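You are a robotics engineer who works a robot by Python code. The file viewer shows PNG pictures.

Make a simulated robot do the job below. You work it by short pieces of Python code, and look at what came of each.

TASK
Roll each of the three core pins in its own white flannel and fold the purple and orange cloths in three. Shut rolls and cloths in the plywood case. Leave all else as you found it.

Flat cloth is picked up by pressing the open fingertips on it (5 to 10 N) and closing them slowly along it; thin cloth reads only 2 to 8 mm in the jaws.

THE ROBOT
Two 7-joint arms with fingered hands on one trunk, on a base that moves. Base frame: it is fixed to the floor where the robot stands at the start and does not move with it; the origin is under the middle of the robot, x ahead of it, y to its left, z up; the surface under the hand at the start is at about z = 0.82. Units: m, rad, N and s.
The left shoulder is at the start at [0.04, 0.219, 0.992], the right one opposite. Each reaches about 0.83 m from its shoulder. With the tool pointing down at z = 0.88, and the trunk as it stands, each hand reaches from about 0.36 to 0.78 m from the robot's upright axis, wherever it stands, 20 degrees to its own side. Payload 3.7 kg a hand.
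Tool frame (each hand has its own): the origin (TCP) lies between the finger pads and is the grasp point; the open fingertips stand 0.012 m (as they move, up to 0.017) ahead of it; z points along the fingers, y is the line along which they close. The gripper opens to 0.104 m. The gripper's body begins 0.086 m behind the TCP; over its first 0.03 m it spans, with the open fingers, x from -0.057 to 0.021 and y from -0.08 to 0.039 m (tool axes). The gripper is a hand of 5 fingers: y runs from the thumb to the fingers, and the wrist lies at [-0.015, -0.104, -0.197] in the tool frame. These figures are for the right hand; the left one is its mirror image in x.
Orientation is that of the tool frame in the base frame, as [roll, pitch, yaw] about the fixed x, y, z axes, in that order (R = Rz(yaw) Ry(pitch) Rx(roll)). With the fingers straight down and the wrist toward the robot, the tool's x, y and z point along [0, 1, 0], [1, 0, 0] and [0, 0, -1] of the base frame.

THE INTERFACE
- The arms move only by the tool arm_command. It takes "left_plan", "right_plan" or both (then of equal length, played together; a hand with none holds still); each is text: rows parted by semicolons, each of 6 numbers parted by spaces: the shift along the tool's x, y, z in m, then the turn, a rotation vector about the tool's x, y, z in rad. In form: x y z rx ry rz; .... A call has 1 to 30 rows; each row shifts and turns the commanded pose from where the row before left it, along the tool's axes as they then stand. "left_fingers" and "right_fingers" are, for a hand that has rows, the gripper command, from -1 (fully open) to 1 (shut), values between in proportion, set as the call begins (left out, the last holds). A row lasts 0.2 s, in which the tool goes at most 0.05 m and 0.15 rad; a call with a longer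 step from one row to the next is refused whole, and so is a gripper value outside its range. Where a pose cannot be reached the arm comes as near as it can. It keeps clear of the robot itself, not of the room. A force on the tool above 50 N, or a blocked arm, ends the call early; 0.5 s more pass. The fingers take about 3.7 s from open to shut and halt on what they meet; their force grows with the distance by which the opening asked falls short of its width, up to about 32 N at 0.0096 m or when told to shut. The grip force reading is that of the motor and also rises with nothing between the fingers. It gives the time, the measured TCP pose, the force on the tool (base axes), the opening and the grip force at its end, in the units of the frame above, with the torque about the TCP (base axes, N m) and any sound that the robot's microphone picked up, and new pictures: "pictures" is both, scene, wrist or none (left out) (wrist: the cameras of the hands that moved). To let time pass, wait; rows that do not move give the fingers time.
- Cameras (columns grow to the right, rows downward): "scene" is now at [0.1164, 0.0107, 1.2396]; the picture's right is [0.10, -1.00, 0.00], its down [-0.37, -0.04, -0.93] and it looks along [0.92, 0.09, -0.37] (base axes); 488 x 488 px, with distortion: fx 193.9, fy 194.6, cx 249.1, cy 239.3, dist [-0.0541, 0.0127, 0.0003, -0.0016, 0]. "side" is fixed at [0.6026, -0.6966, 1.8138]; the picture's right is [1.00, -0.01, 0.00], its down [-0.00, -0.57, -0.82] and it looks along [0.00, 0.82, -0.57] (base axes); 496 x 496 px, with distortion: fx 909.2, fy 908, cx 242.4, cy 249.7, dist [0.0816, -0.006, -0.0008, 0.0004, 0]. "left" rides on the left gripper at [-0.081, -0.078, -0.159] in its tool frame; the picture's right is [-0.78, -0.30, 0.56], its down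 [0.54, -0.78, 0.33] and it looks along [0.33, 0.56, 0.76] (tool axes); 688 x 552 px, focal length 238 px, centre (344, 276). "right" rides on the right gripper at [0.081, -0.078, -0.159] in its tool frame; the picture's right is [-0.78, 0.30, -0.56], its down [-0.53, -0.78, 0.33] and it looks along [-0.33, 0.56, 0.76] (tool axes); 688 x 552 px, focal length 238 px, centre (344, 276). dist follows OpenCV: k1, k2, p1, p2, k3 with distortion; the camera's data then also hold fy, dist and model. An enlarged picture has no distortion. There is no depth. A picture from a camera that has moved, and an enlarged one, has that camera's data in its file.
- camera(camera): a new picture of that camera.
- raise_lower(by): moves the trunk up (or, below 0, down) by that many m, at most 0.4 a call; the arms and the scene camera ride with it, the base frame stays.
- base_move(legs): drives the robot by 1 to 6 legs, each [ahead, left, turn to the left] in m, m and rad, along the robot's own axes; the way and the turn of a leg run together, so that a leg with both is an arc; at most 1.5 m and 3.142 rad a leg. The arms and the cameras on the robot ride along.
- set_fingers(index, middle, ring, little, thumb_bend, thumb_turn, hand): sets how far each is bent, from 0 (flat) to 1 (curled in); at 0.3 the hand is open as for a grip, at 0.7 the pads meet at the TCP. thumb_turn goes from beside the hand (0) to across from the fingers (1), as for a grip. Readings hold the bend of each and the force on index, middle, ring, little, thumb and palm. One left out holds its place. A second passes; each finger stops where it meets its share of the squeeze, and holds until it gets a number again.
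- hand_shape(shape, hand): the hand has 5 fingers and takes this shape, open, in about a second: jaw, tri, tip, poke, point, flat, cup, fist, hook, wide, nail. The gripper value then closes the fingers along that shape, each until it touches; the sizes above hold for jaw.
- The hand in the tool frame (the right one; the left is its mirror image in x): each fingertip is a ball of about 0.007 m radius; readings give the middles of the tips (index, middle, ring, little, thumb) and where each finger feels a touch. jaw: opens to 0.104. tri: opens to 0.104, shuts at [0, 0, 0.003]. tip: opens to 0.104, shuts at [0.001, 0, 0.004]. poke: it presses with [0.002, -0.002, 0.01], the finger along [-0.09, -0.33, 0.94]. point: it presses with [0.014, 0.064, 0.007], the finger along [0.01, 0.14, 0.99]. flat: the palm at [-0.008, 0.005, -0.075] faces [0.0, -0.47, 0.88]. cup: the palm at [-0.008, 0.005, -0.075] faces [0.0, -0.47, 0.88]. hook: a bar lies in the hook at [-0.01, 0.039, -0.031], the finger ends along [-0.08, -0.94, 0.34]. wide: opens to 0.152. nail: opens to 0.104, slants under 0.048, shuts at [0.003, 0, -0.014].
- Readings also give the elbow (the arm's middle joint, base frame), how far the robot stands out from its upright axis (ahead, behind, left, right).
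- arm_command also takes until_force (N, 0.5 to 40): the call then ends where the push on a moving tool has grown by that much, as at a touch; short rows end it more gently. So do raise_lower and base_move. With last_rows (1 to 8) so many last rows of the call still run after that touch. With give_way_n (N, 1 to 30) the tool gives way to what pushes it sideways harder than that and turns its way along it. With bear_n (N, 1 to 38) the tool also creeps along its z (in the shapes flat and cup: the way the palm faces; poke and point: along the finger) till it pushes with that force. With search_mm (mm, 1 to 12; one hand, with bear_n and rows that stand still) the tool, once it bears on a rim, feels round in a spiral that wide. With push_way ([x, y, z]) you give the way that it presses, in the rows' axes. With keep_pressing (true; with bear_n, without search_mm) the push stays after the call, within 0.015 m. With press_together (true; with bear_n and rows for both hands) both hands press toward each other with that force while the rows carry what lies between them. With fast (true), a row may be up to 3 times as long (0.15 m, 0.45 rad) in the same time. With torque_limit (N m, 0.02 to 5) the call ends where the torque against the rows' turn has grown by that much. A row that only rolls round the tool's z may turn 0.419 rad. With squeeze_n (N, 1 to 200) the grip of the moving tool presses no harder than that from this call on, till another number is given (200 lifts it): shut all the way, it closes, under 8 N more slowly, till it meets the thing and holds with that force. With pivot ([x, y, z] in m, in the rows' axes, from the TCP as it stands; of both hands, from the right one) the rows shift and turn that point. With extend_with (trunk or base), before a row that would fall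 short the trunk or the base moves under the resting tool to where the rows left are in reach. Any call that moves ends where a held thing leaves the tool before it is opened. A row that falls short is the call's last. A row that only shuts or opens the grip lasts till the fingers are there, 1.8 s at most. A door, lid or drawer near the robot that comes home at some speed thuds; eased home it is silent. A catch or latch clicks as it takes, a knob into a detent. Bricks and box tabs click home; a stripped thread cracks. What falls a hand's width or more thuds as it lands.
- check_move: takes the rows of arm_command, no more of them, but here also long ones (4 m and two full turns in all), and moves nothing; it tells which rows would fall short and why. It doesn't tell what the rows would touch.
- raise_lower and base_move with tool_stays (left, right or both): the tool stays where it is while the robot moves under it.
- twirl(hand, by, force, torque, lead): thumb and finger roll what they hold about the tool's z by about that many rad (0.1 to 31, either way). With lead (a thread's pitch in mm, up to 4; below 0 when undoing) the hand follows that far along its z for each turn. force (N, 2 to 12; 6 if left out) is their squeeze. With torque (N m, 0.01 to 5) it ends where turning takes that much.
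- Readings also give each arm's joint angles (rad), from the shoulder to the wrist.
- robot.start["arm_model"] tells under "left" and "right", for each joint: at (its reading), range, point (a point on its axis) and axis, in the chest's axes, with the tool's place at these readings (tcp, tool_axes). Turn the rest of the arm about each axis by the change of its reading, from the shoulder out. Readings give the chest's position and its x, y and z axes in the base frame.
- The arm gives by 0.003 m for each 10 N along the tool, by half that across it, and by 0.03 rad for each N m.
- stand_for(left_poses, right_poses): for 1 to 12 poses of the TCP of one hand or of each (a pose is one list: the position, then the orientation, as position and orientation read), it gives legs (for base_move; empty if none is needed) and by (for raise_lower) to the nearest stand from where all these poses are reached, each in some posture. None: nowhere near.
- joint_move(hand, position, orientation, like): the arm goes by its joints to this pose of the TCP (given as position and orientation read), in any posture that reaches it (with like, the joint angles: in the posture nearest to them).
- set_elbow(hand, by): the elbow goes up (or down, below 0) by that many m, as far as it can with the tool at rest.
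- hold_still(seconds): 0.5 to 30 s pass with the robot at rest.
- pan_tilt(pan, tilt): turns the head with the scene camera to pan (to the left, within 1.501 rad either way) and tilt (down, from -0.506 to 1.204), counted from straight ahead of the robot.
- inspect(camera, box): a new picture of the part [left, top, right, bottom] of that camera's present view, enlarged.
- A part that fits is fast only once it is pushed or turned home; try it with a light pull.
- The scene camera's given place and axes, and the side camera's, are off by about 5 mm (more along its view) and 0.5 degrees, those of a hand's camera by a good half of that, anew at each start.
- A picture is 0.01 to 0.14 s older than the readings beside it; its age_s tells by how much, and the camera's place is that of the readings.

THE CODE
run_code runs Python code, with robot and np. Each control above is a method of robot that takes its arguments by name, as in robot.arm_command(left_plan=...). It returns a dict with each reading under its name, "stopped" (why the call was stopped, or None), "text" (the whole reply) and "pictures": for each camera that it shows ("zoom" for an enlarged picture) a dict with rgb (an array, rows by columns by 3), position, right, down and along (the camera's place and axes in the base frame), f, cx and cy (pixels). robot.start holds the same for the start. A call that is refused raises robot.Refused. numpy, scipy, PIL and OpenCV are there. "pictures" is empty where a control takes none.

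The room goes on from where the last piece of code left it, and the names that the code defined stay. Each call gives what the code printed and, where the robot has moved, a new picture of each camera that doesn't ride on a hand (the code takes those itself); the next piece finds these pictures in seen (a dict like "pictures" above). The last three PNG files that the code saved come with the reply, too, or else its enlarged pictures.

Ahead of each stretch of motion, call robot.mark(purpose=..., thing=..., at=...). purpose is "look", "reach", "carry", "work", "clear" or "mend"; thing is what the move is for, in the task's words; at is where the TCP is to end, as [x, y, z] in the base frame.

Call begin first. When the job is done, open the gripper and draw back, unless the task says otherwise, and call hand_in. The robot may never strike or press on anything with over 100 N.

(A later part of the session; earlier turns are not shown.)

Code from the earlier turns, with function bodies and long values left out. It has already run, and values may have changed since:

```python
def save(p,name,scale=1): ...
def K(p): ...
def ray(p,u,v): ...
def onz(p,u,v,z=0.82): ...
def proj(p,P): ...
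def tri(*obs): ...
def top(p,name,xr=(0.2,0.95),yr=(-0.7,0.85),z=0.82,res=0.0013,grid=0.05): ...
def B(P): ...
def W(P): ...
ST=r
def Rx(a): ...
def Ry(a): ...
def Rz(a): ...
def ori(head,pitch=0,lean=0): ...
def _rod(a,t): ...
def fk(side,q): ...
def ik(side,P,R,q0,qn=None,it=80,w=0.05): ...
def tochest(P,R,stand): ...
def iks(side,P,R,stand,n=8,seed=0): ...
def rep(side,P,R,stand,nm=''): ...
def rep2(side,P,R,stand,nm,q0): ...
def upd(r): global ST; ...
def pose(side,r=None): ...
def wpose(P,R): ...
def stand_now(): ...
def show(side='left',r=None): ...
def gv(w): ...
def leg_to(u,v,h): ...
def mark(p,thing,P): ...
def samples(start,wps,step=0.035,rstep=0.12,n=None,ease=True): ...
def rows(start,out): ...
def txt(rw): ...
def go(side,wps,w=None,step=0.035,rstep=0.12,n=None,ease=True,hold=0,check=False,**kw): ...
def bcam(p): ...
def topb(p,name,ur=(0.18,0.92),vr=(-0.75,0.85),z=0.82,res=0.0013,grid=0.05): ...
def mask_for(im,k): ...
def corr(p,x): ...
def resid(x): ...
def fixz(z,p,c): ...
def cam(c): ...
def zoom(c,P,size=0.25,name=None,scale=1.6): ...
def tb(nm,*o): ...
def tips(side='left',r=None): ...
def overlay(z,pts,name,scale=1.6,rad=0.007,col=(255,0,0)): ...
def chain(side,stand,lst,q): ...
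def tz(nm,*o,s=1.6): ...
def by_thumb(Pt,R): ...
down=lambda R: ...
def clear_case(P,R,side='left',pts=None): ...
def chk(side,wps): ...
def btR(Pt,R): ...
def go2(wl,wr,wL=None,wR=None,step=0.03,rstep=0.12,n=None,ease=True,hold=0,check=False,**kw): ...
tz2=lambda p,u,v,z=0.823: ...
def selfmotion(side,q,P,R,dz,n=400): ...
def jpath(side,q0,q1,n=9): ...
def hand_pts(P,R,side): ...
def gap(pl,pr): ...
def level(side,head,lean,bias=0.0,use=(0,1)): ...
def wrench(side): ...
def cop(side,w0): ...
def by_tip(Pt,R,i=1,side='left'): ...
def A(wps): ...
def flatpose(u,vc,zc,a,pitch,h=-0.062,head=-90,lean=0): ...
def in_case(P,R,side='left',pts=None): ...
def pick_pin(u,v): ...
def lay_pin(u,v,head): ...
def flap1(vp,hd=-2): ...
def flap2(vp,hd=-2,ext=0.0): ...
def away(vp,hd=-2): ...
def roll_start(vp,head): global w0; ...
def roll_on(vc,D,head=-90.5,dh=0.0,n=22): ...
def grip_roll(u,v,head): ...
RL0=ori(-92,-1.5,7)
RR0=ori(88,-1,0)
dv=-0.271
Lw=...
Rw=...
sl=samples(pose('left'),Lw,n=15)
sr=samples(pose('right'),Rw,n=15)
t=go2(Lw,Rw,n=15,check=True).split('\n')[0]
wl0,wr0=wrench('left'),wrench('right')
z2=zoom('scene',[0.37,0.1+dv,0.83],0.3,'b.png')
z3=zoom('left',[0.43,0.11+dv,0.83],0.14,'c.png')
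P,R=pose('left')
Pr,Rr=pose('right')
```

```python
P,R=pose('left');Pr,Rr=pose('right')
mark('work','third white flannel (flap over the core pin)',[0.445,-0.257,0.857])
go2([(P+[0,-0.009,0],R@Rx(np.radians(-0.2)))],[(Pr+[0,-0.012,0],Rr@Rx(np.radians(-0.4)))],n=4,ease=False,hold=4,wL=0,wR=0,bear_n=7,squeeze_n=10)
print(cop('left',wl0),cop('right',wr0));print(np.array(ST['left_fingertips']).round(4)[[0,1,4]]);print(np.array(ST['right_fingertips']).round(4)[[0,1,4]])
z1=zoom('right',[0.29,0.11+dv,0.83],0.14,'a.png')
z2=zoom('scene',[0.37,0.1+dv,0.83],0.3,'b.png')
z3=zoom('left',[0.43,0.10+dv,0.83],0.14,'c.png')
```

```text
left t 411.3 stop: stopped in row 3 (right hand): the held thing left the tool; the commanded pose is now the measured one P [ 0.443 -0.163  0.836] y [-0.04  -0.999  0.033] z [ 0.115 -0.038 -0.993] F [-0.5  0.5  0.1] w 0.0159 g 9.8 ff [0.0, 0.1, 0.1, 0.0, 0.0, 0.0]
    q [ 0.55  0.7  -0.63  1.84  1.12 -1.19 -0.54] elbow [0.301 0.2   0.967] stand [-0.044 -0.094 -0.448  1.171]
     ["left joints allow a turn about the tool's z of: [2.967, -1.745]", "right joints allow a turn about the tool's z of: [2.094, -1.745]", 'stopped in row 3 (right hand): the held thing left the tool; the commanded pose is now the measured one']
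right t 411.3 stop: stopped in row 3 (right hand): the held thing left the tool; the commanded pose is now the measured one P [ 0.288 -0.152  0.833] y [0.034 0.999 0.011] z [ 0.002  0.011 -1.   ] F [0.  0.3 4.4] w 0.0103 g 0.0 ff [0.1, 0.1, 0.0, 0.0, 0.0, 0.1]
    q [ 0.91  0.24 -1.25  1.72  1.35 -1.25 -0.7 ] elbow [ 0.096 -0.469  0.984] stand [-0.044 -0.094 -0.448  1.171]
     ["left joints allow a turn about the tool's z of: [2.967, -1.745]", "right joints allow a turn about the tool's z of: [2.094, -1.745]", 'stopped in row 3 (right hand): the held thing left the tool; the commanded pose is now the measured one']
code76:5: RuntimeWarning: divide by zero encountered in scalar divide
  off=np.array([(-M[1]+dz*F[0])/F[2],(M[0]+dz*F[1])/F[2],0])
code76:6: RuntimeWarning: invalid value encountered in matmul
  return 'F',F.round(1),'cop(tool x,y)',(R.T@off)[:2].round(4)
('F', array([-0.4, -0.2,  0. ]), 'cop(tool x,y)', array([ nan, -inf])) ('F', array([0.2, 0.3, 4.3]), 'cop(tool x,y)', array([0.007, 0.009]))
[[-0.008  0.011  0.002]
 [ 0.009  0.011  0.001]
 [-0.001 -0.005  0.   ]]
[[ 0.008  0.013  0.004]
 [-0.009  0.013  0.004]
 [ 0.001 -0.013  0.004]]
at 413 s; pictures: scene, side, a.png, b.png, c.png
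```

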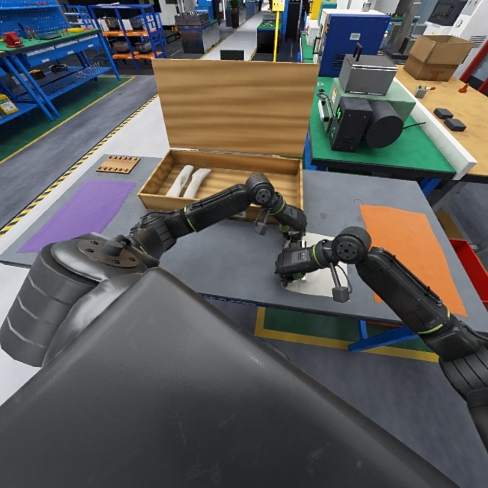

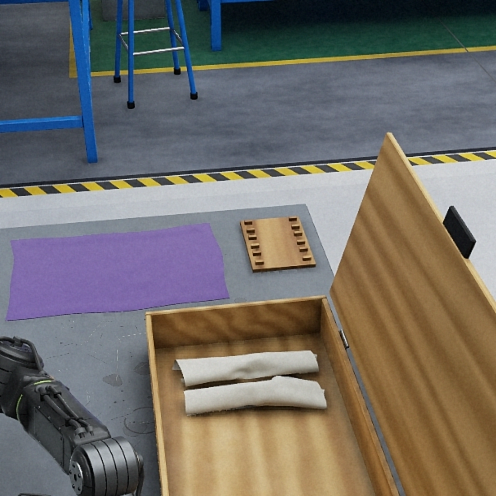

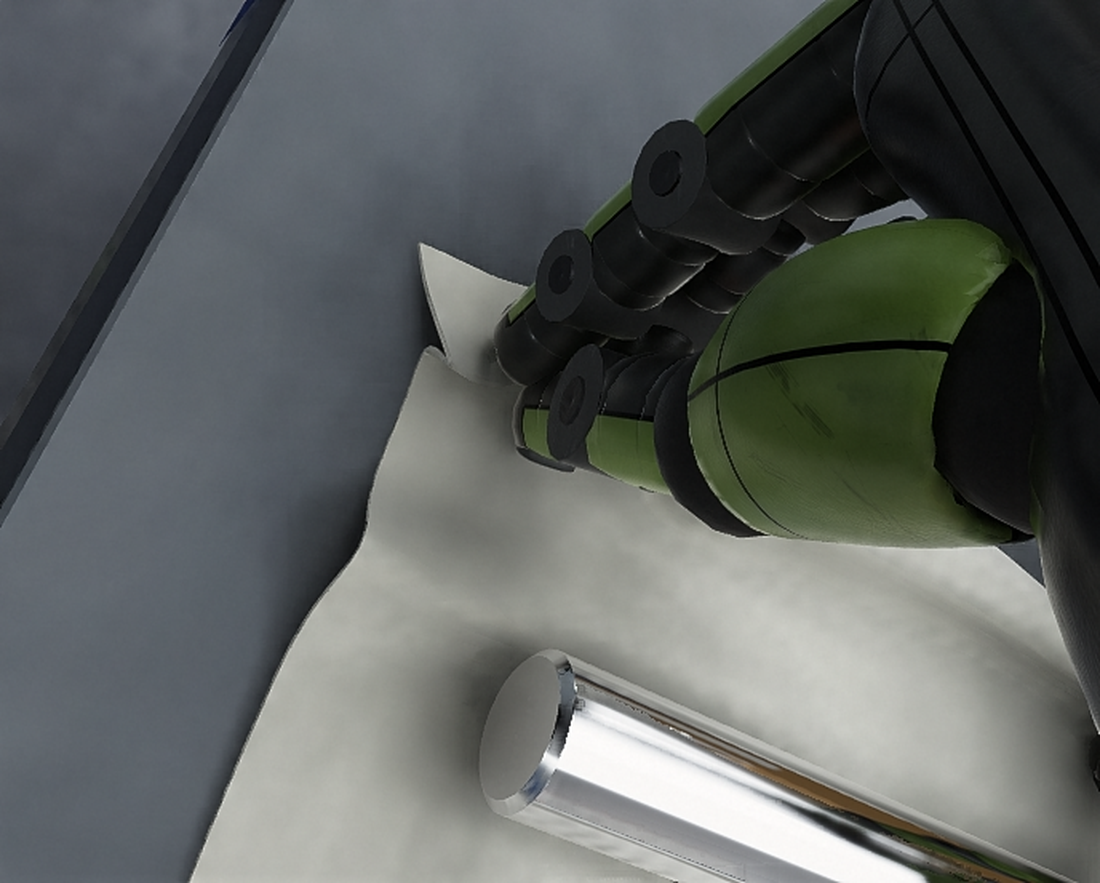

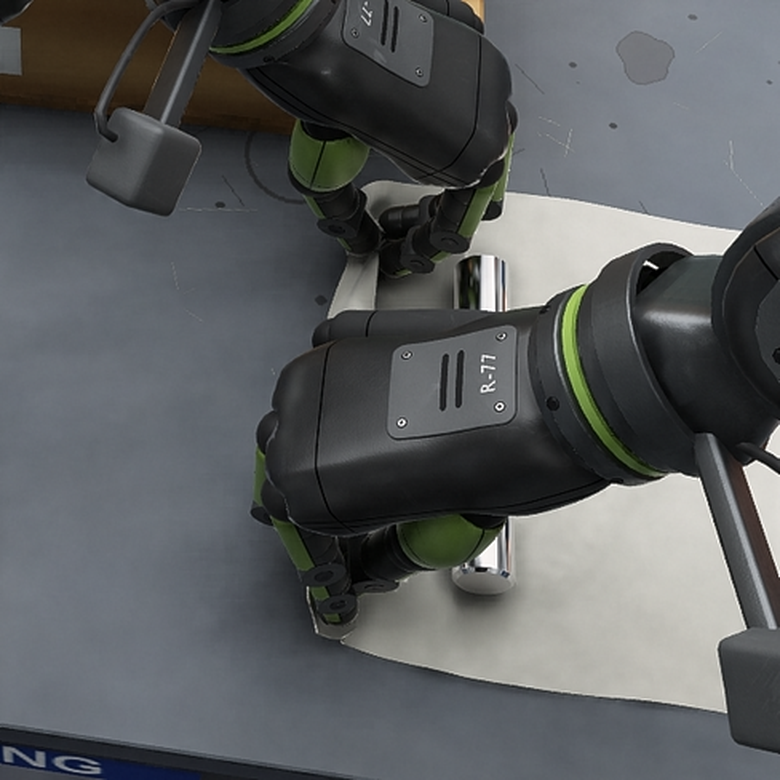

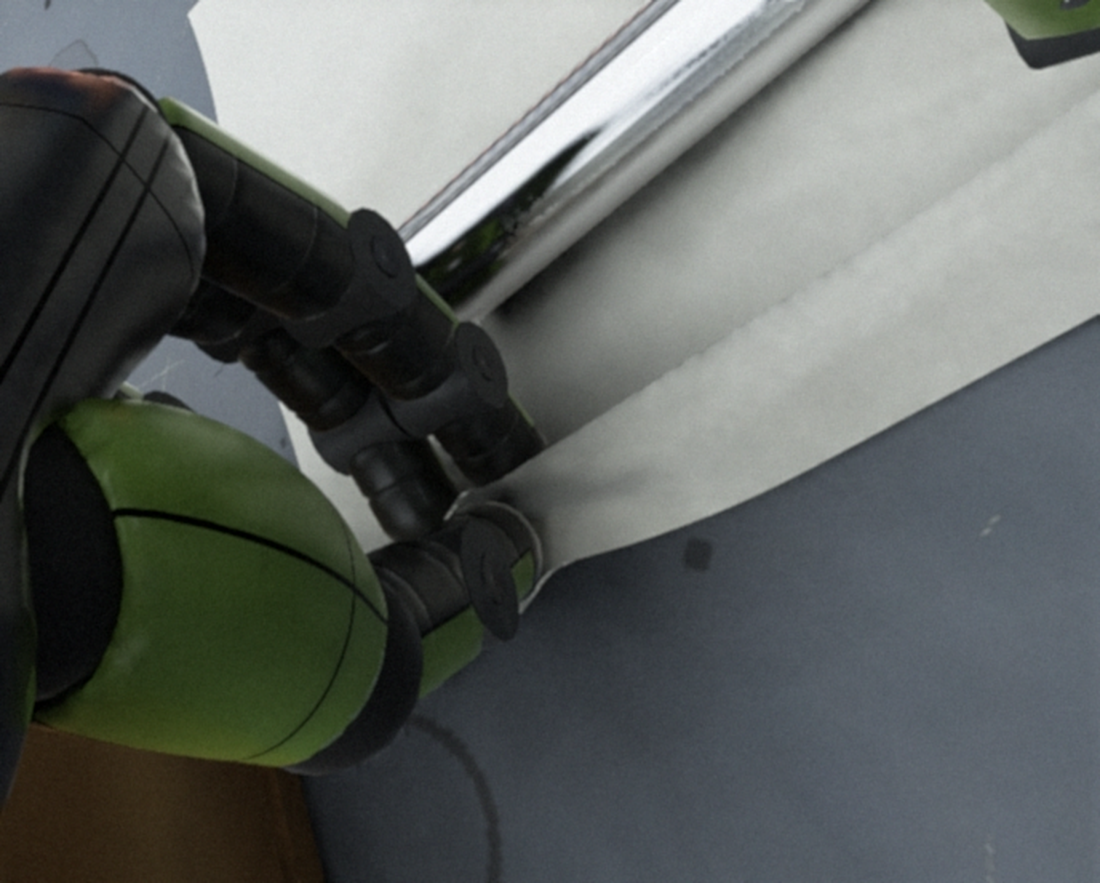

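```python
z1=zoom('right',[0.285,-0.15,0.83],0.07,'a.png')
z2=zoom('scene',[0.28,-0.15,0.83],0.08,'b.png')
z3=zoom('left',[0.33,-0.15,0.83],0.16,'c.png')
```

```text
at 413 s; pictures: a.png, b.png, c.png
```

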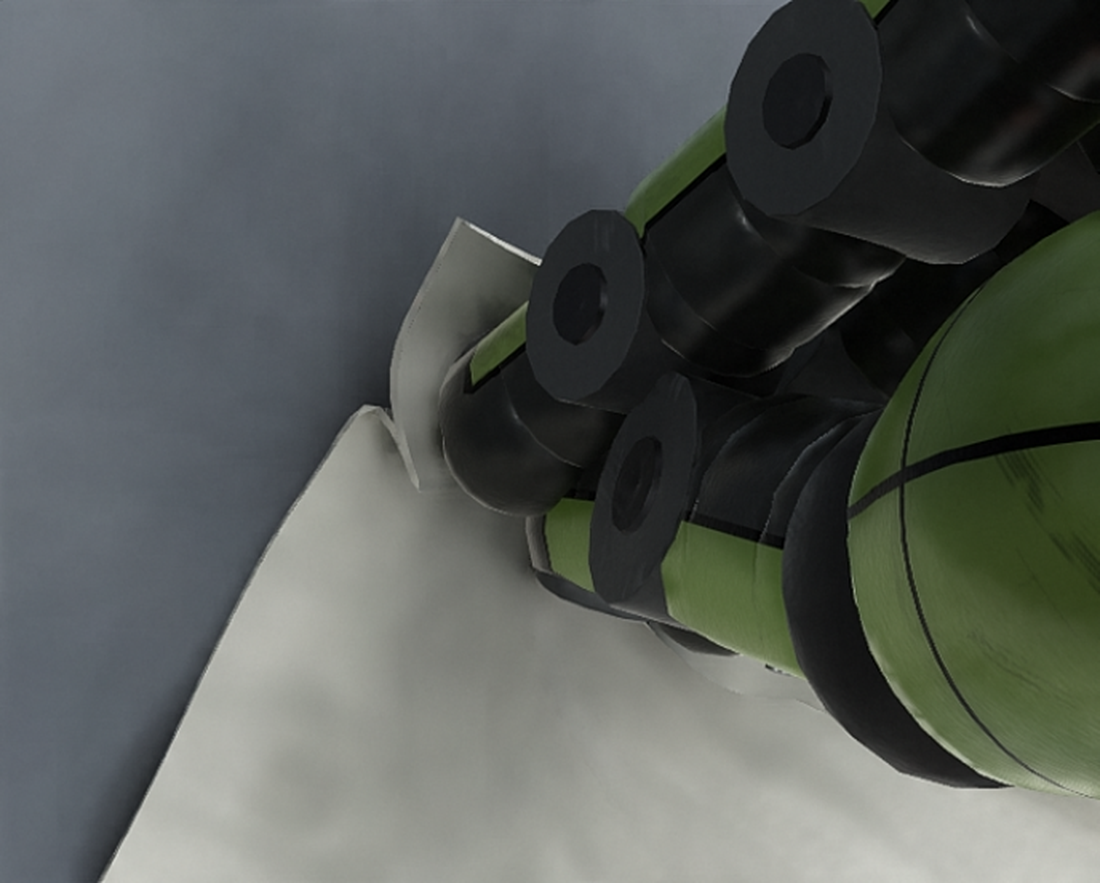

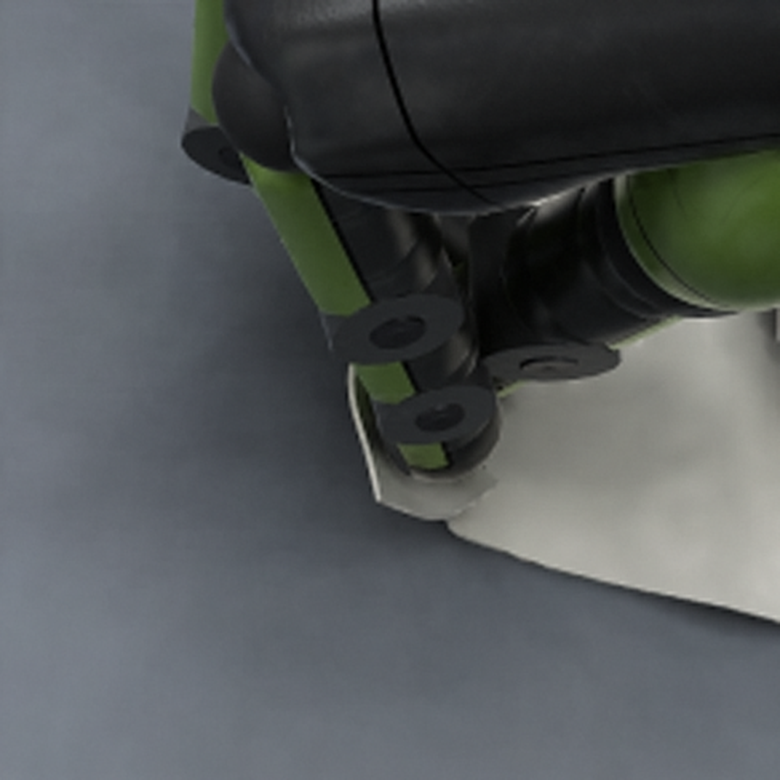

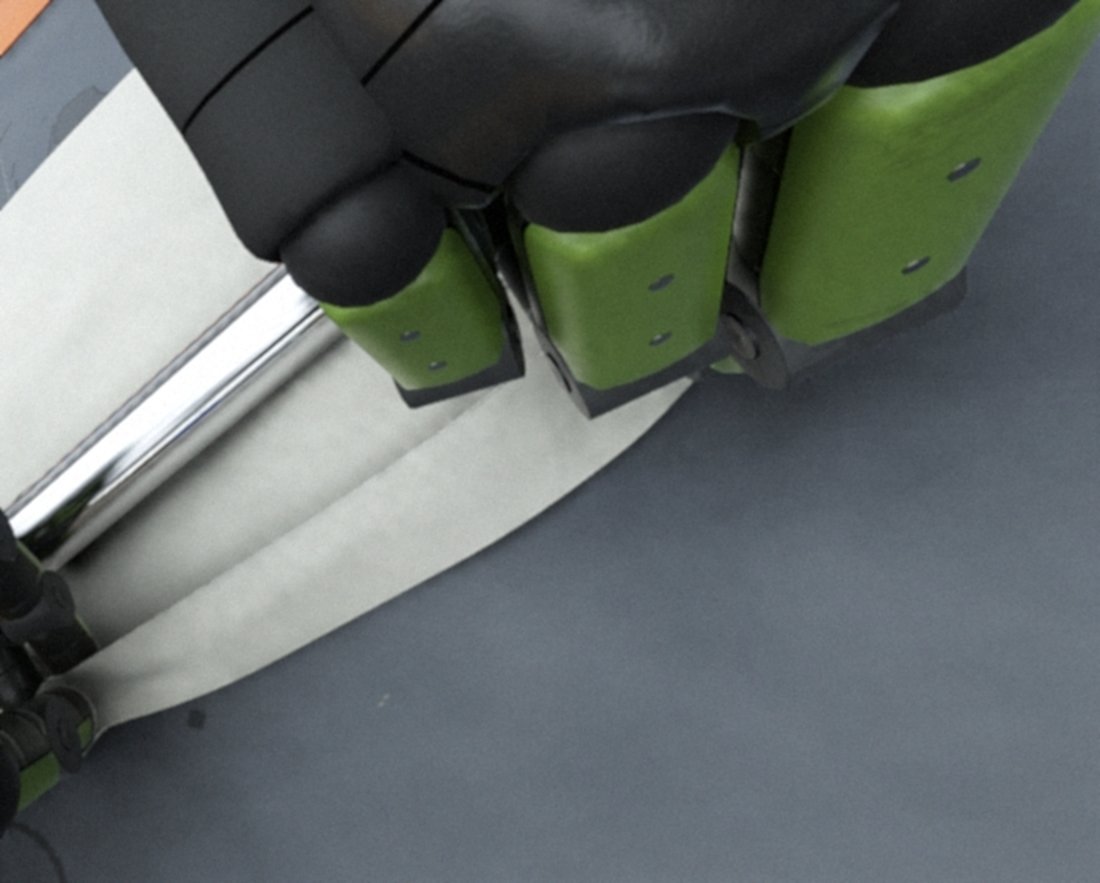

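```python
vp=-0.201
go2([([0.444,vp+0.034,0.851],ori(-92,5,9))],[([0.288,vp+0.045,0.847],ori(88,-5,-2))],n=4,ease=False)
print(np.array(ST['right_fingertips']).round(4)[[0,1,4]])
z1=zoom('right',[0.29,-0.16,0.84],0.12,'a.png')
z2=zoom('scene',[0.37,-0.17,0.84],0.3,'b.png')
z3=zoom('left',[0.40,-0.17,0.84],0.18,'c.png')
```

```text
left t 413.9 stop: None P [ 0.445 -0.168  0.851] y [-0.024 -0.996 -0.087] z [ 0.162  0.082 -0.983] F [0.1 0.4 0. ] w 0.0037 g 4.9 ff [0.0, 0.0, 0.0, 0.0, 0.1, 0.0]
    q [ 0.65  0.66 -0.7   1.86  1.01 -1.33 -0.43] elbow [0.318 0.179 0.975] stand [-0.044 -0.094 -0.448  1.17 ]
     ["left joints allow a turn about the tool's z of: [2.967, -1.571]", "right joints allow a turn about the tool's z of: [2.094, -1.571]"]
right t 413.9 stop: None P [ 0.288 -0.157  0.845] y [0.035 0.996 0.083] z [ 0.038  0.082 -0.996] F [-0.1  0.2  0.3] w 0.0 g 10.2 ff [0.0, 0.1, 0.1, 0.1, 0.1, 0.0]
    q [ 0.88  0.29 -1.21  1.77  1.39 -1.22 -0.74] elbow [ 0.085 -0.48   0.981] stand [-0.044 -0.094 -0.448  1.17 ]
     ["left joints allow a turn about the tool's z of: [2.967, -1.571]", "right joints allow a turn about the tool's z of: [2.094, -1.571]"]
[[ 0.01   0.001  0.004]
 [-0.009 -0.001  0.004]
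 [ 0.001 -0.001  0.003]]
at 415 s; pictures: scene, side, a.png, b.png, c.png
```

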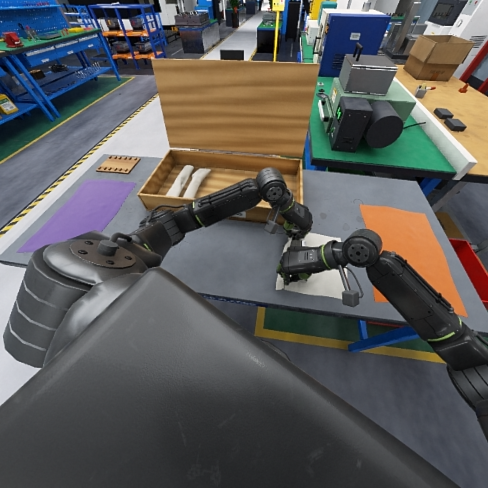

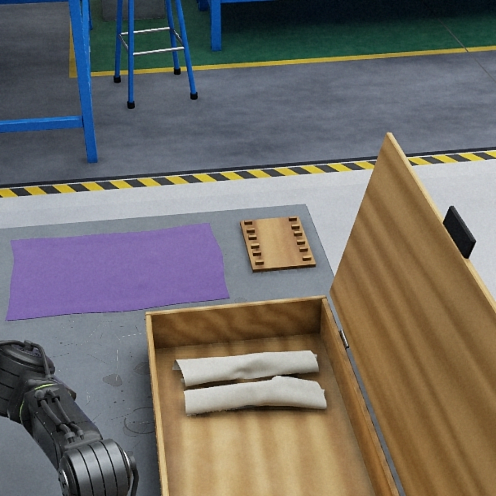

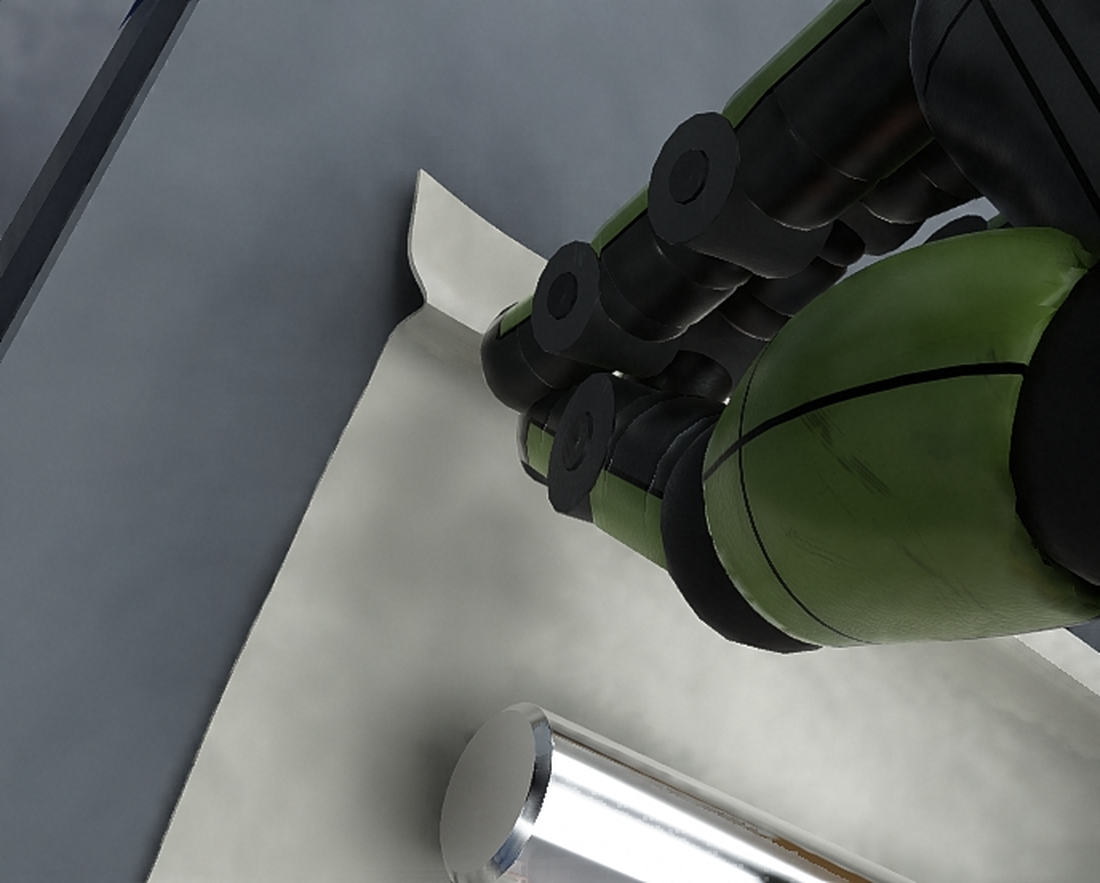

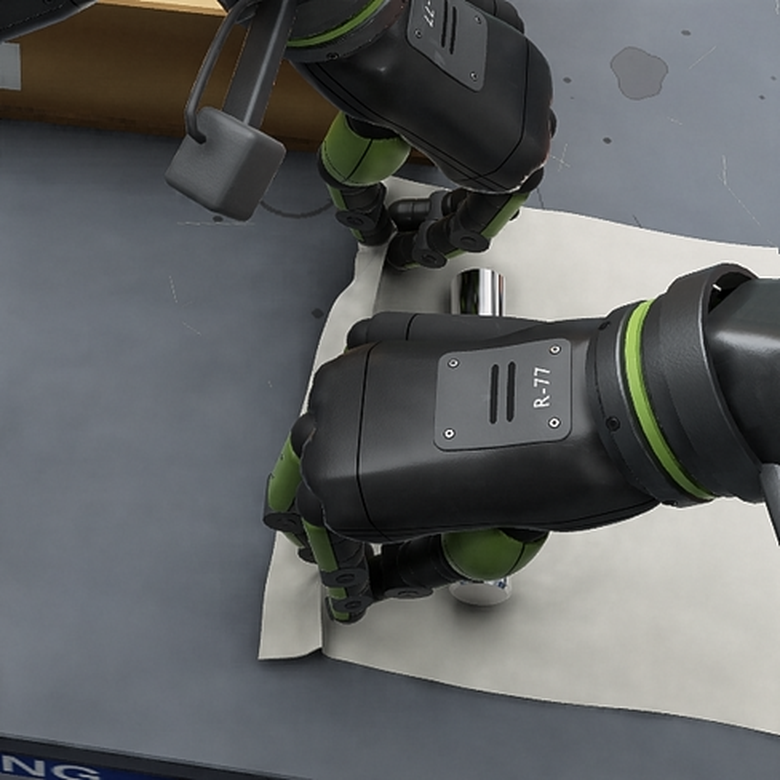

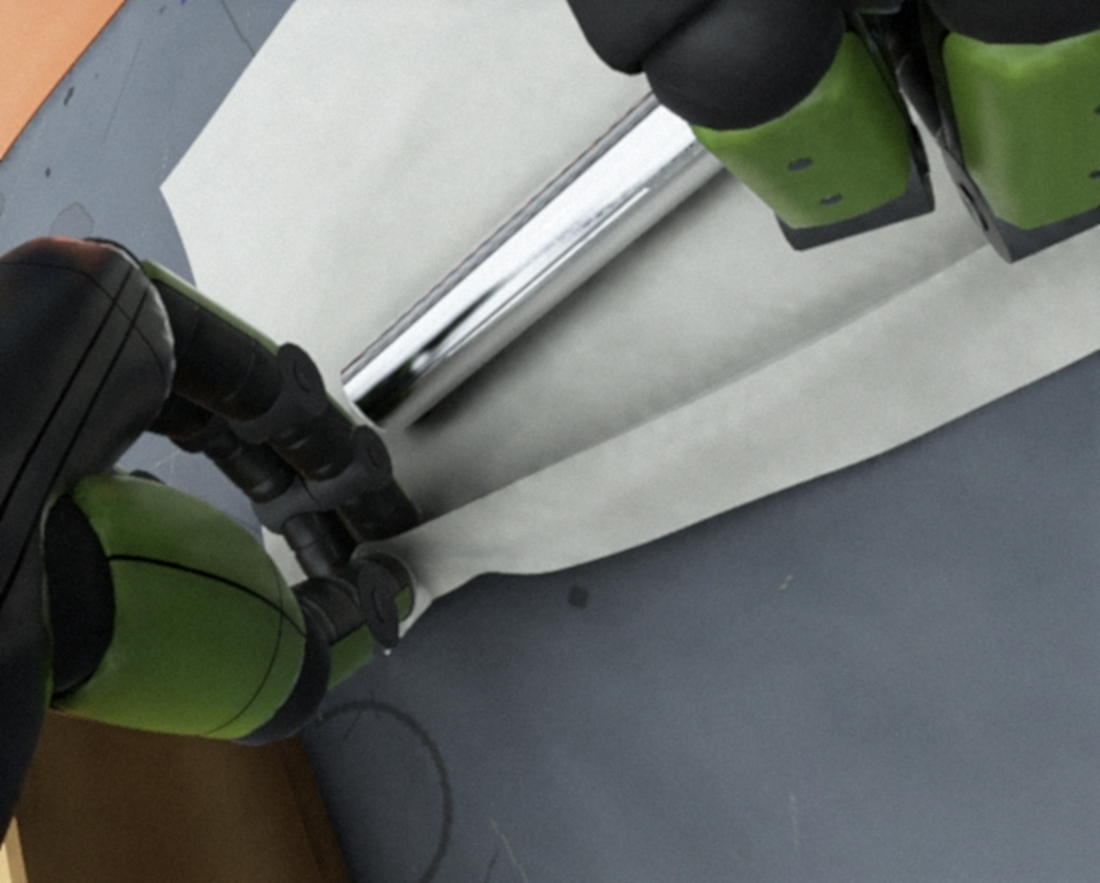

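```python
print(B(onz(z2,262/1.6,620/1.6,0.823)).round(3),B(onz(z2,321/1.6,620/1.6,0.828)).round(3))
mark('mend','third white flannel (flap)',[0.288,-0.153,0.832])
RR0=ori(88,-0.8,0)
go('right',[([0.288,-0.153,0.843],RR0)],w=0.032,n=4,ease=False,hold=2)
wr0=wrench('right')
go('right',[([0.288,-0.153,0.829],RR0)],n=4,ease=False,until_force=2.5)
go('right',[],hold=4,bear_n=7)
print(cop('right',wr0),tips('right')[[0,1,4]])
z1=zoom('right',[0.29,-0.15,0.83],0.12,'a.png')
```

```text
[ 0.277 -0.13   0.823] [ 0.278 -0.151  0.828]
right t 416.2 stop: None P [ 0.288 -0.152  0.843] y [0.035 0.999 0.014] z [ 0.003  0.013 -1.   ] F [-0.1 -0.1  0. ] w 0.0343 g 0.1 ff [0.1, 0.1, 0.0, 0.0, 0.0, 0.1]
    q [ 0.92  0.24 -1.24  1.74  1.36 -1.26 -0.68] elbow [ 0.099 -0.47   0.987] stand [-0.044 -0.094 -0.448  1.17 ]
     ["right joints allow a turn about the tool's z of: [1.92, -1.396]"]
right t 417.7 stop: stopped in row 4 (right hand): the force on the tool changed by as much as was asked; the commanded pose now lies on the row's line, as far along as the tool got P [ 0.288 -0.153  0.832] y [0.035 0.999 0.014] z [ 0.003  0.013 -1.   ] F [-0.1  0.1  0.2] w 0.0283 g 7.1 ff [0.0, 0.0, 0.0, 0.0, 0.0, 0.1]
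    q [ 0.9   0.24 -1.25  1.72  1.35 -1.25 -0.7 ] elbow [ 0.095 -0.469  0.983] stand [-0.044 -0.094 -0.448  1.17 ]
     ["right joints allow a turn about the tool's z of: [2.094, -1.396]", "stopped in row 4 (right hand): the force on the tool changed by as much as was asked; the commanded pose now lies on the row's line, as far along as the tool got"]
right t 419.3 stop: None P [ 0.288 -0.153  0.833] y [0.035 0.999 0.012] z [ 0.005  0.011 -1.   ] F [-0.4  1.6  7. ] w 0.0319 g 0.0 ff [0.0, 0.1, 0.1, 0.0, 1.4, 0.1]
    q [ 0.91  0.24 -1.25  1.72  1.35 -1.25 -0.7 ] elbow [ 0.095 -0.469  0.983] stand [-0.044 -0.094 -0.448  1.171]
     ["right joints allow a turn about the tool's z of: [2.094, -1.396]"]
('F', array([-0.3,  1.7,  7. ]), 'cop(tool x,y)', array([ 0.002, -0.034])) [[ 0.279 -0.13   0.828]
 [ 0.298 -0.13   0.829]
 [ 0.288 -0.176  0.829]]
at 419 s; pictures: scene, side, a.png
```

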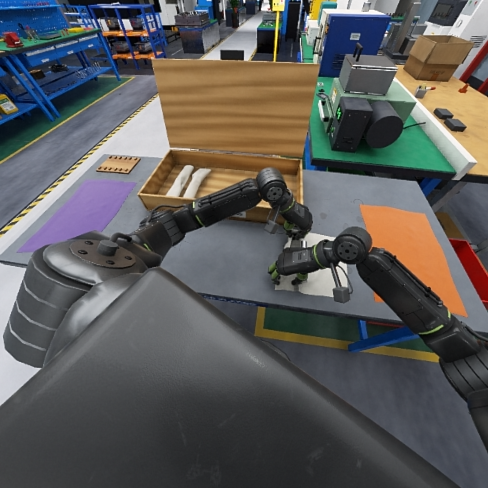

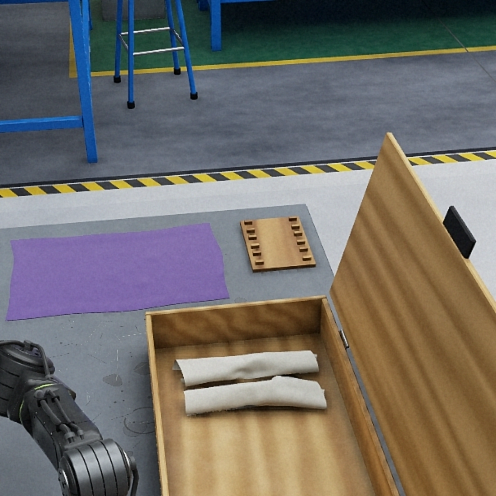

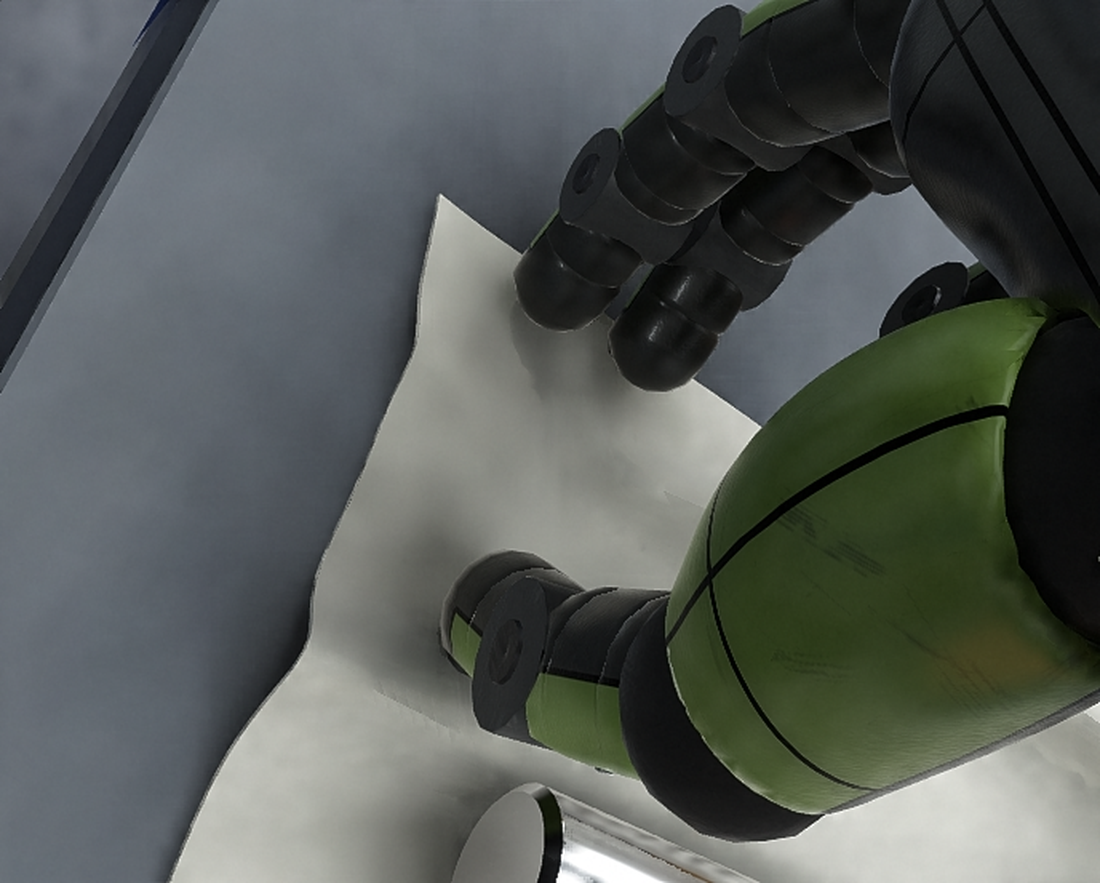

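```python
Pr,Rr=pose('right')
go('right',[(Pr+[0,0,-0.0008],Rr@Rx(np.radians(0.5)))],n=1,ease=False,hold=3,bear_n=9.5)
print(cop('right',wr0),tips('right')[[0,1,4]],np.array(ST['right_fingertips']).round(4)[[0,1,4]])
z1=zoom('right',[0.29,-0.15,0.83],0.12,'a.png')
```

```text
right t 420.3 stop: None P [ 0.288 -0.152  0.832] y [0.033 0.999 0.009] z [ 0.     0.009 -1.   ] F [-0.2  1.2  9.1] w 0.0338 g 0.0 ff [0.0, 0.1, 0.1, 0.0, 1.4, 0.1]
    q [ 0.91  0.23 -1.25  1.71  1.35 -1.25 -0.7 ] elbow [ 0.097 -0.468  0.983] stand [-0.044 -0.094 -0.448  1.171]
     ["right joints allow a turn about the tool's z of: [2.094, -1.396]"]
('F', array([-0.1,  1.3,  9.1]), 'cop(tool x,y)', array([-0.001, -0.016])) [[ 0.281 -0.129  0.828]
 [ 0.298 -0.129  0.828]
 [ 0.287 -0.176  0.829]] [[ 0.008  0.022  0.004]
 [-0.009  0.023  0.004]
 [ 0.001 -0.024  0.003]]
at 420 s; pictures: scene, side, a.png
```

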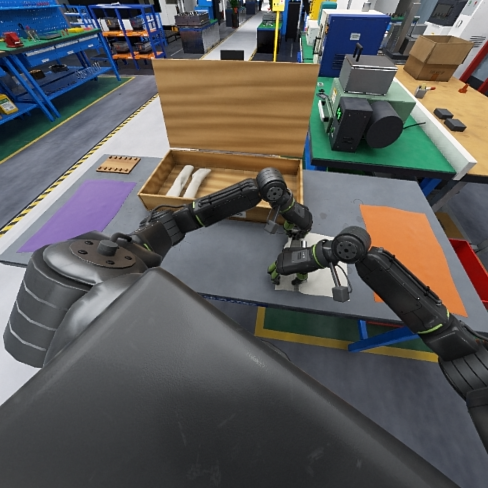

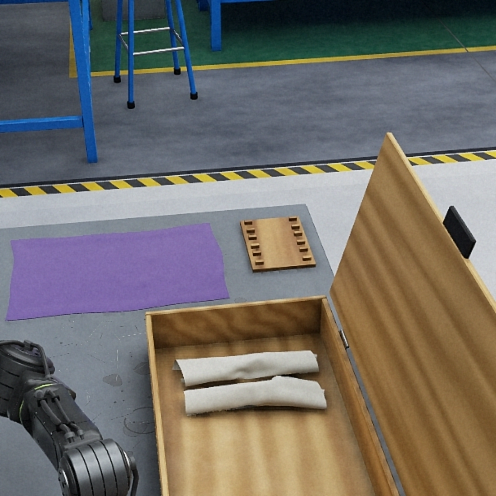

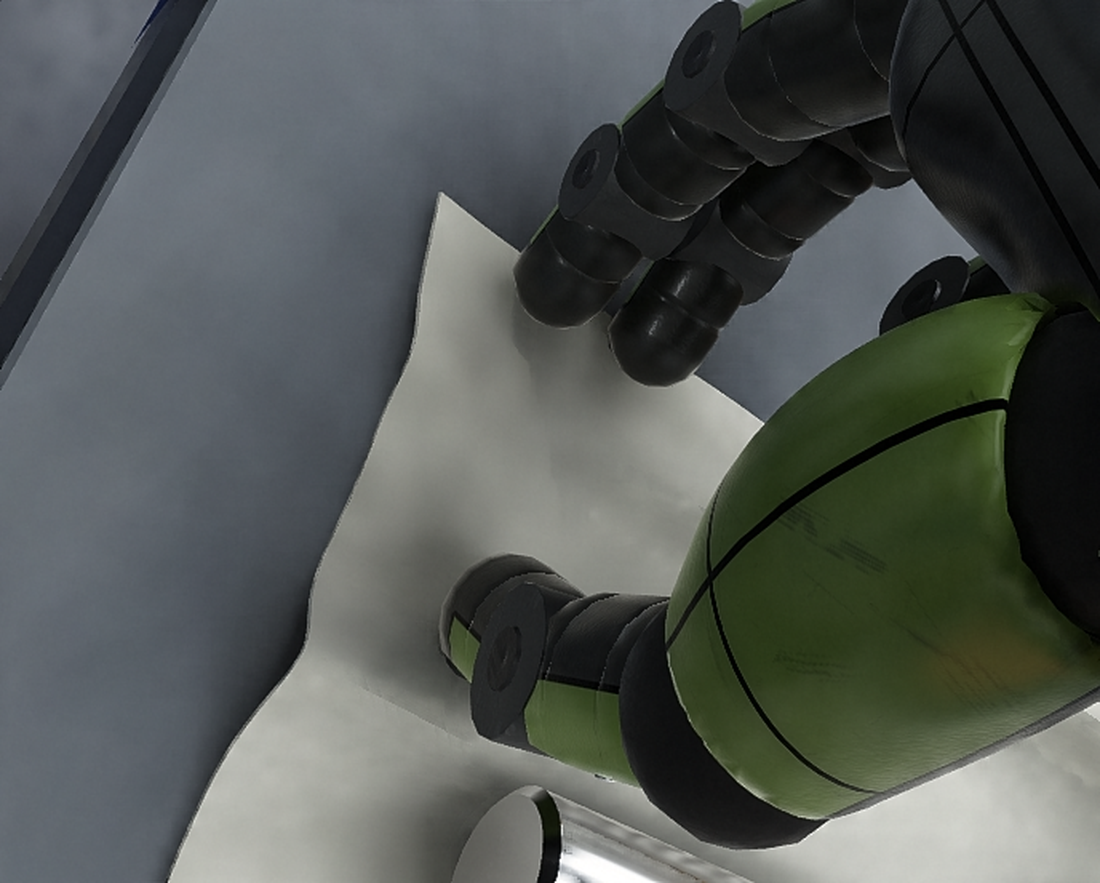

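```python
go('right',[],hold=7,w=0.0,bear_n=9.5,squeeze_n=10)
print(np.array(ST['right_fingertips']).round(4)[[0,1,4]])
z1=zoom('right',[0.29,-0.15,0.83],0.12,'a.png')
z2=zoom('scene',[0.37,-0.17,0.84],0.3,'b.png')
```

```text
right t 423.9 stop: None P [ 0.288 -0.154  0.832] y [0.034 0.999 0.006] z [ 0.     0.006 -1.   ] F [-0.4 -1.6 10.3] w 0.0 g 10.3 ff [0.0, 0.0, 0.0, 0.0, 2.5, 0.0]
    q [ 0.91  0.24 -1.25  1.72  1.35 -1.26 -0.7 ] elbow [ 0.096 -0.469  0.984] stand [-0.044 -0.094 -0.448  1.171]
     ["right joints allow a turn about the tool's z of: [2.094, -1.396]"]
[[ 0.008 -0.004  0.002]
 [-0.01  -0.003  0.003]
 [ 0.001 -0.016  0.003]]
at 424 s; pictures: scene, side, a.png, b.png
```

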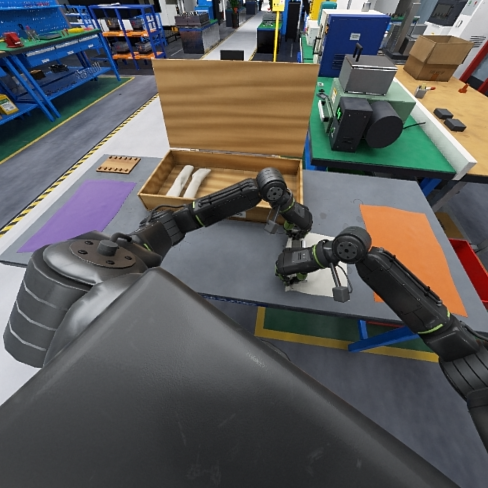

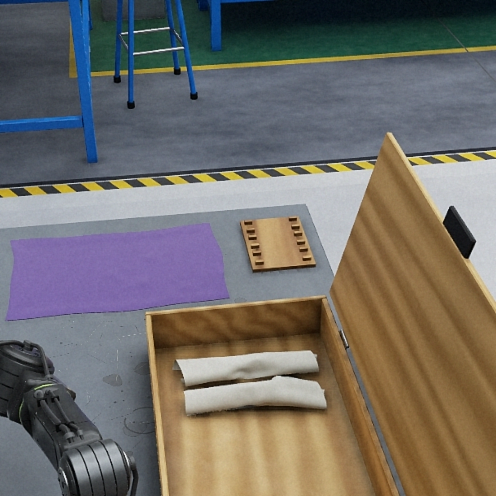

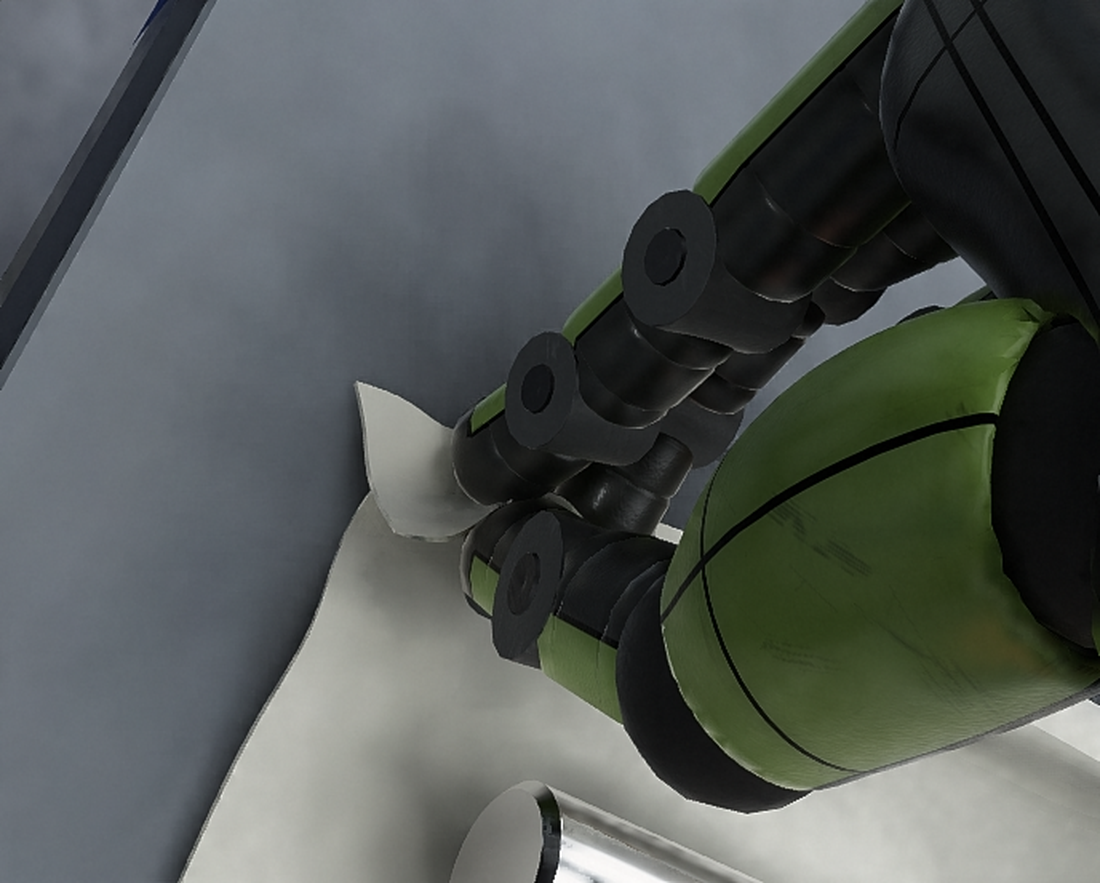

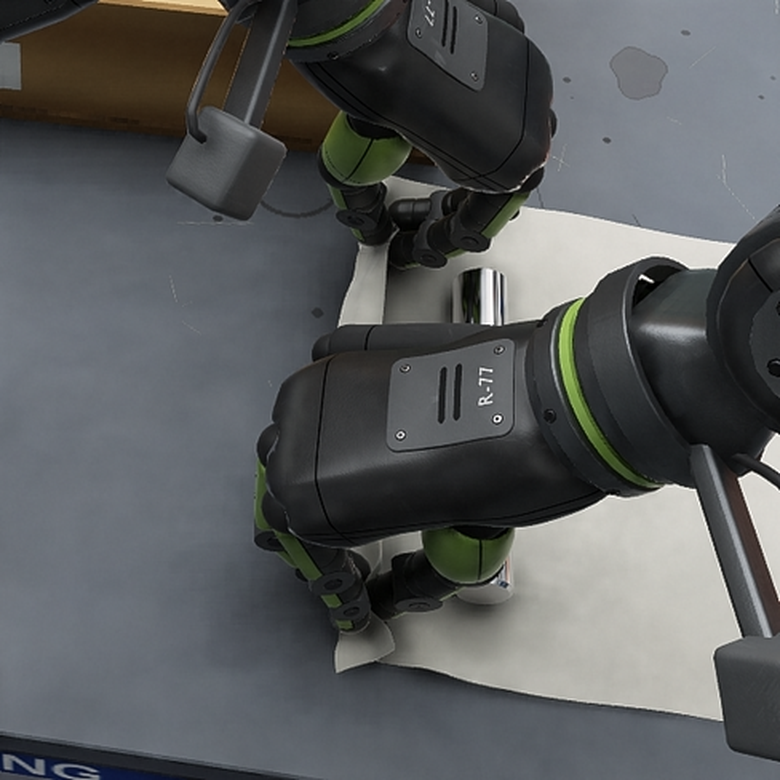

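```python
mark('work','third white flannel (flap over the core pin)',[0.445,-0.257,0.857])
go2([([0.445,vp+0.030,0.856],ori(-92,9,10)),([0.445,vp+0.021,0.866],ori(-92,18,11))],[([0.288,vp+0.044,0.850],ori(88,-6,-2)),([0.287,vp+0.032,0.864],ori(88,-16,-4))],step=0.008,rstep=0.08)
z1=zoom('right',[0.31,-0.18,0.85],0.16,'a.png')
z2=zoom('scene',[0.37,-0.19,0.84],0.3,'b.png')
z3=zoom('left',[0.41,-0.18,0.85],0.16,'c.png')
```

```text
left t 425.9 stop: None P [ 0.445 -0.179  0.866] y [ 0.024 -0.953 -0.302] z [ 0.194  0.301 -0.934] F [ 0.1  0.4 -0.8] w 0.0037 g 4.3 ff [0.0, 0.1, 0.0, 0.0, 0.0, 0.0]
    q [ 0.82  0.54 -0.83  1.81  0.88 -1.58 -0.3 ] elbow [0.343 0.128 0.989] stand [-0.044 -0.094 -0.448  1.171]
     ["left joints allow a turn about the tool's z of: [2.793, -1.396]", "right joints allow a turn about the tool's z of: [2.269, -1.571]"]
right t 425.9 stop: None P [ 0.287 -0.169  0.859] y [0.01  0.962 0.273] z [ 0.075  0.272 -0.959] F [-0.1  0.6  0.5] w 0.0 g 9.9 ff [0.0, 0.1, 0.1, 0.0, 0.0, 0.0]
    q [ 0.8   0.37 -1.1   1.78  1.56 -1.15 -0.95] elbow [ 0.053 -0.496  0.967] stand [-0.044 -0.094 -0.448  1.171]
     ["left joints allow a turn about the tool's z of: [2.793, -1.396]", "right joints allow a turn about the tool's z of: [2.269, -1.571]"]
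at 426 s; pictures: scene, side, a.png, b.png, c.png
```

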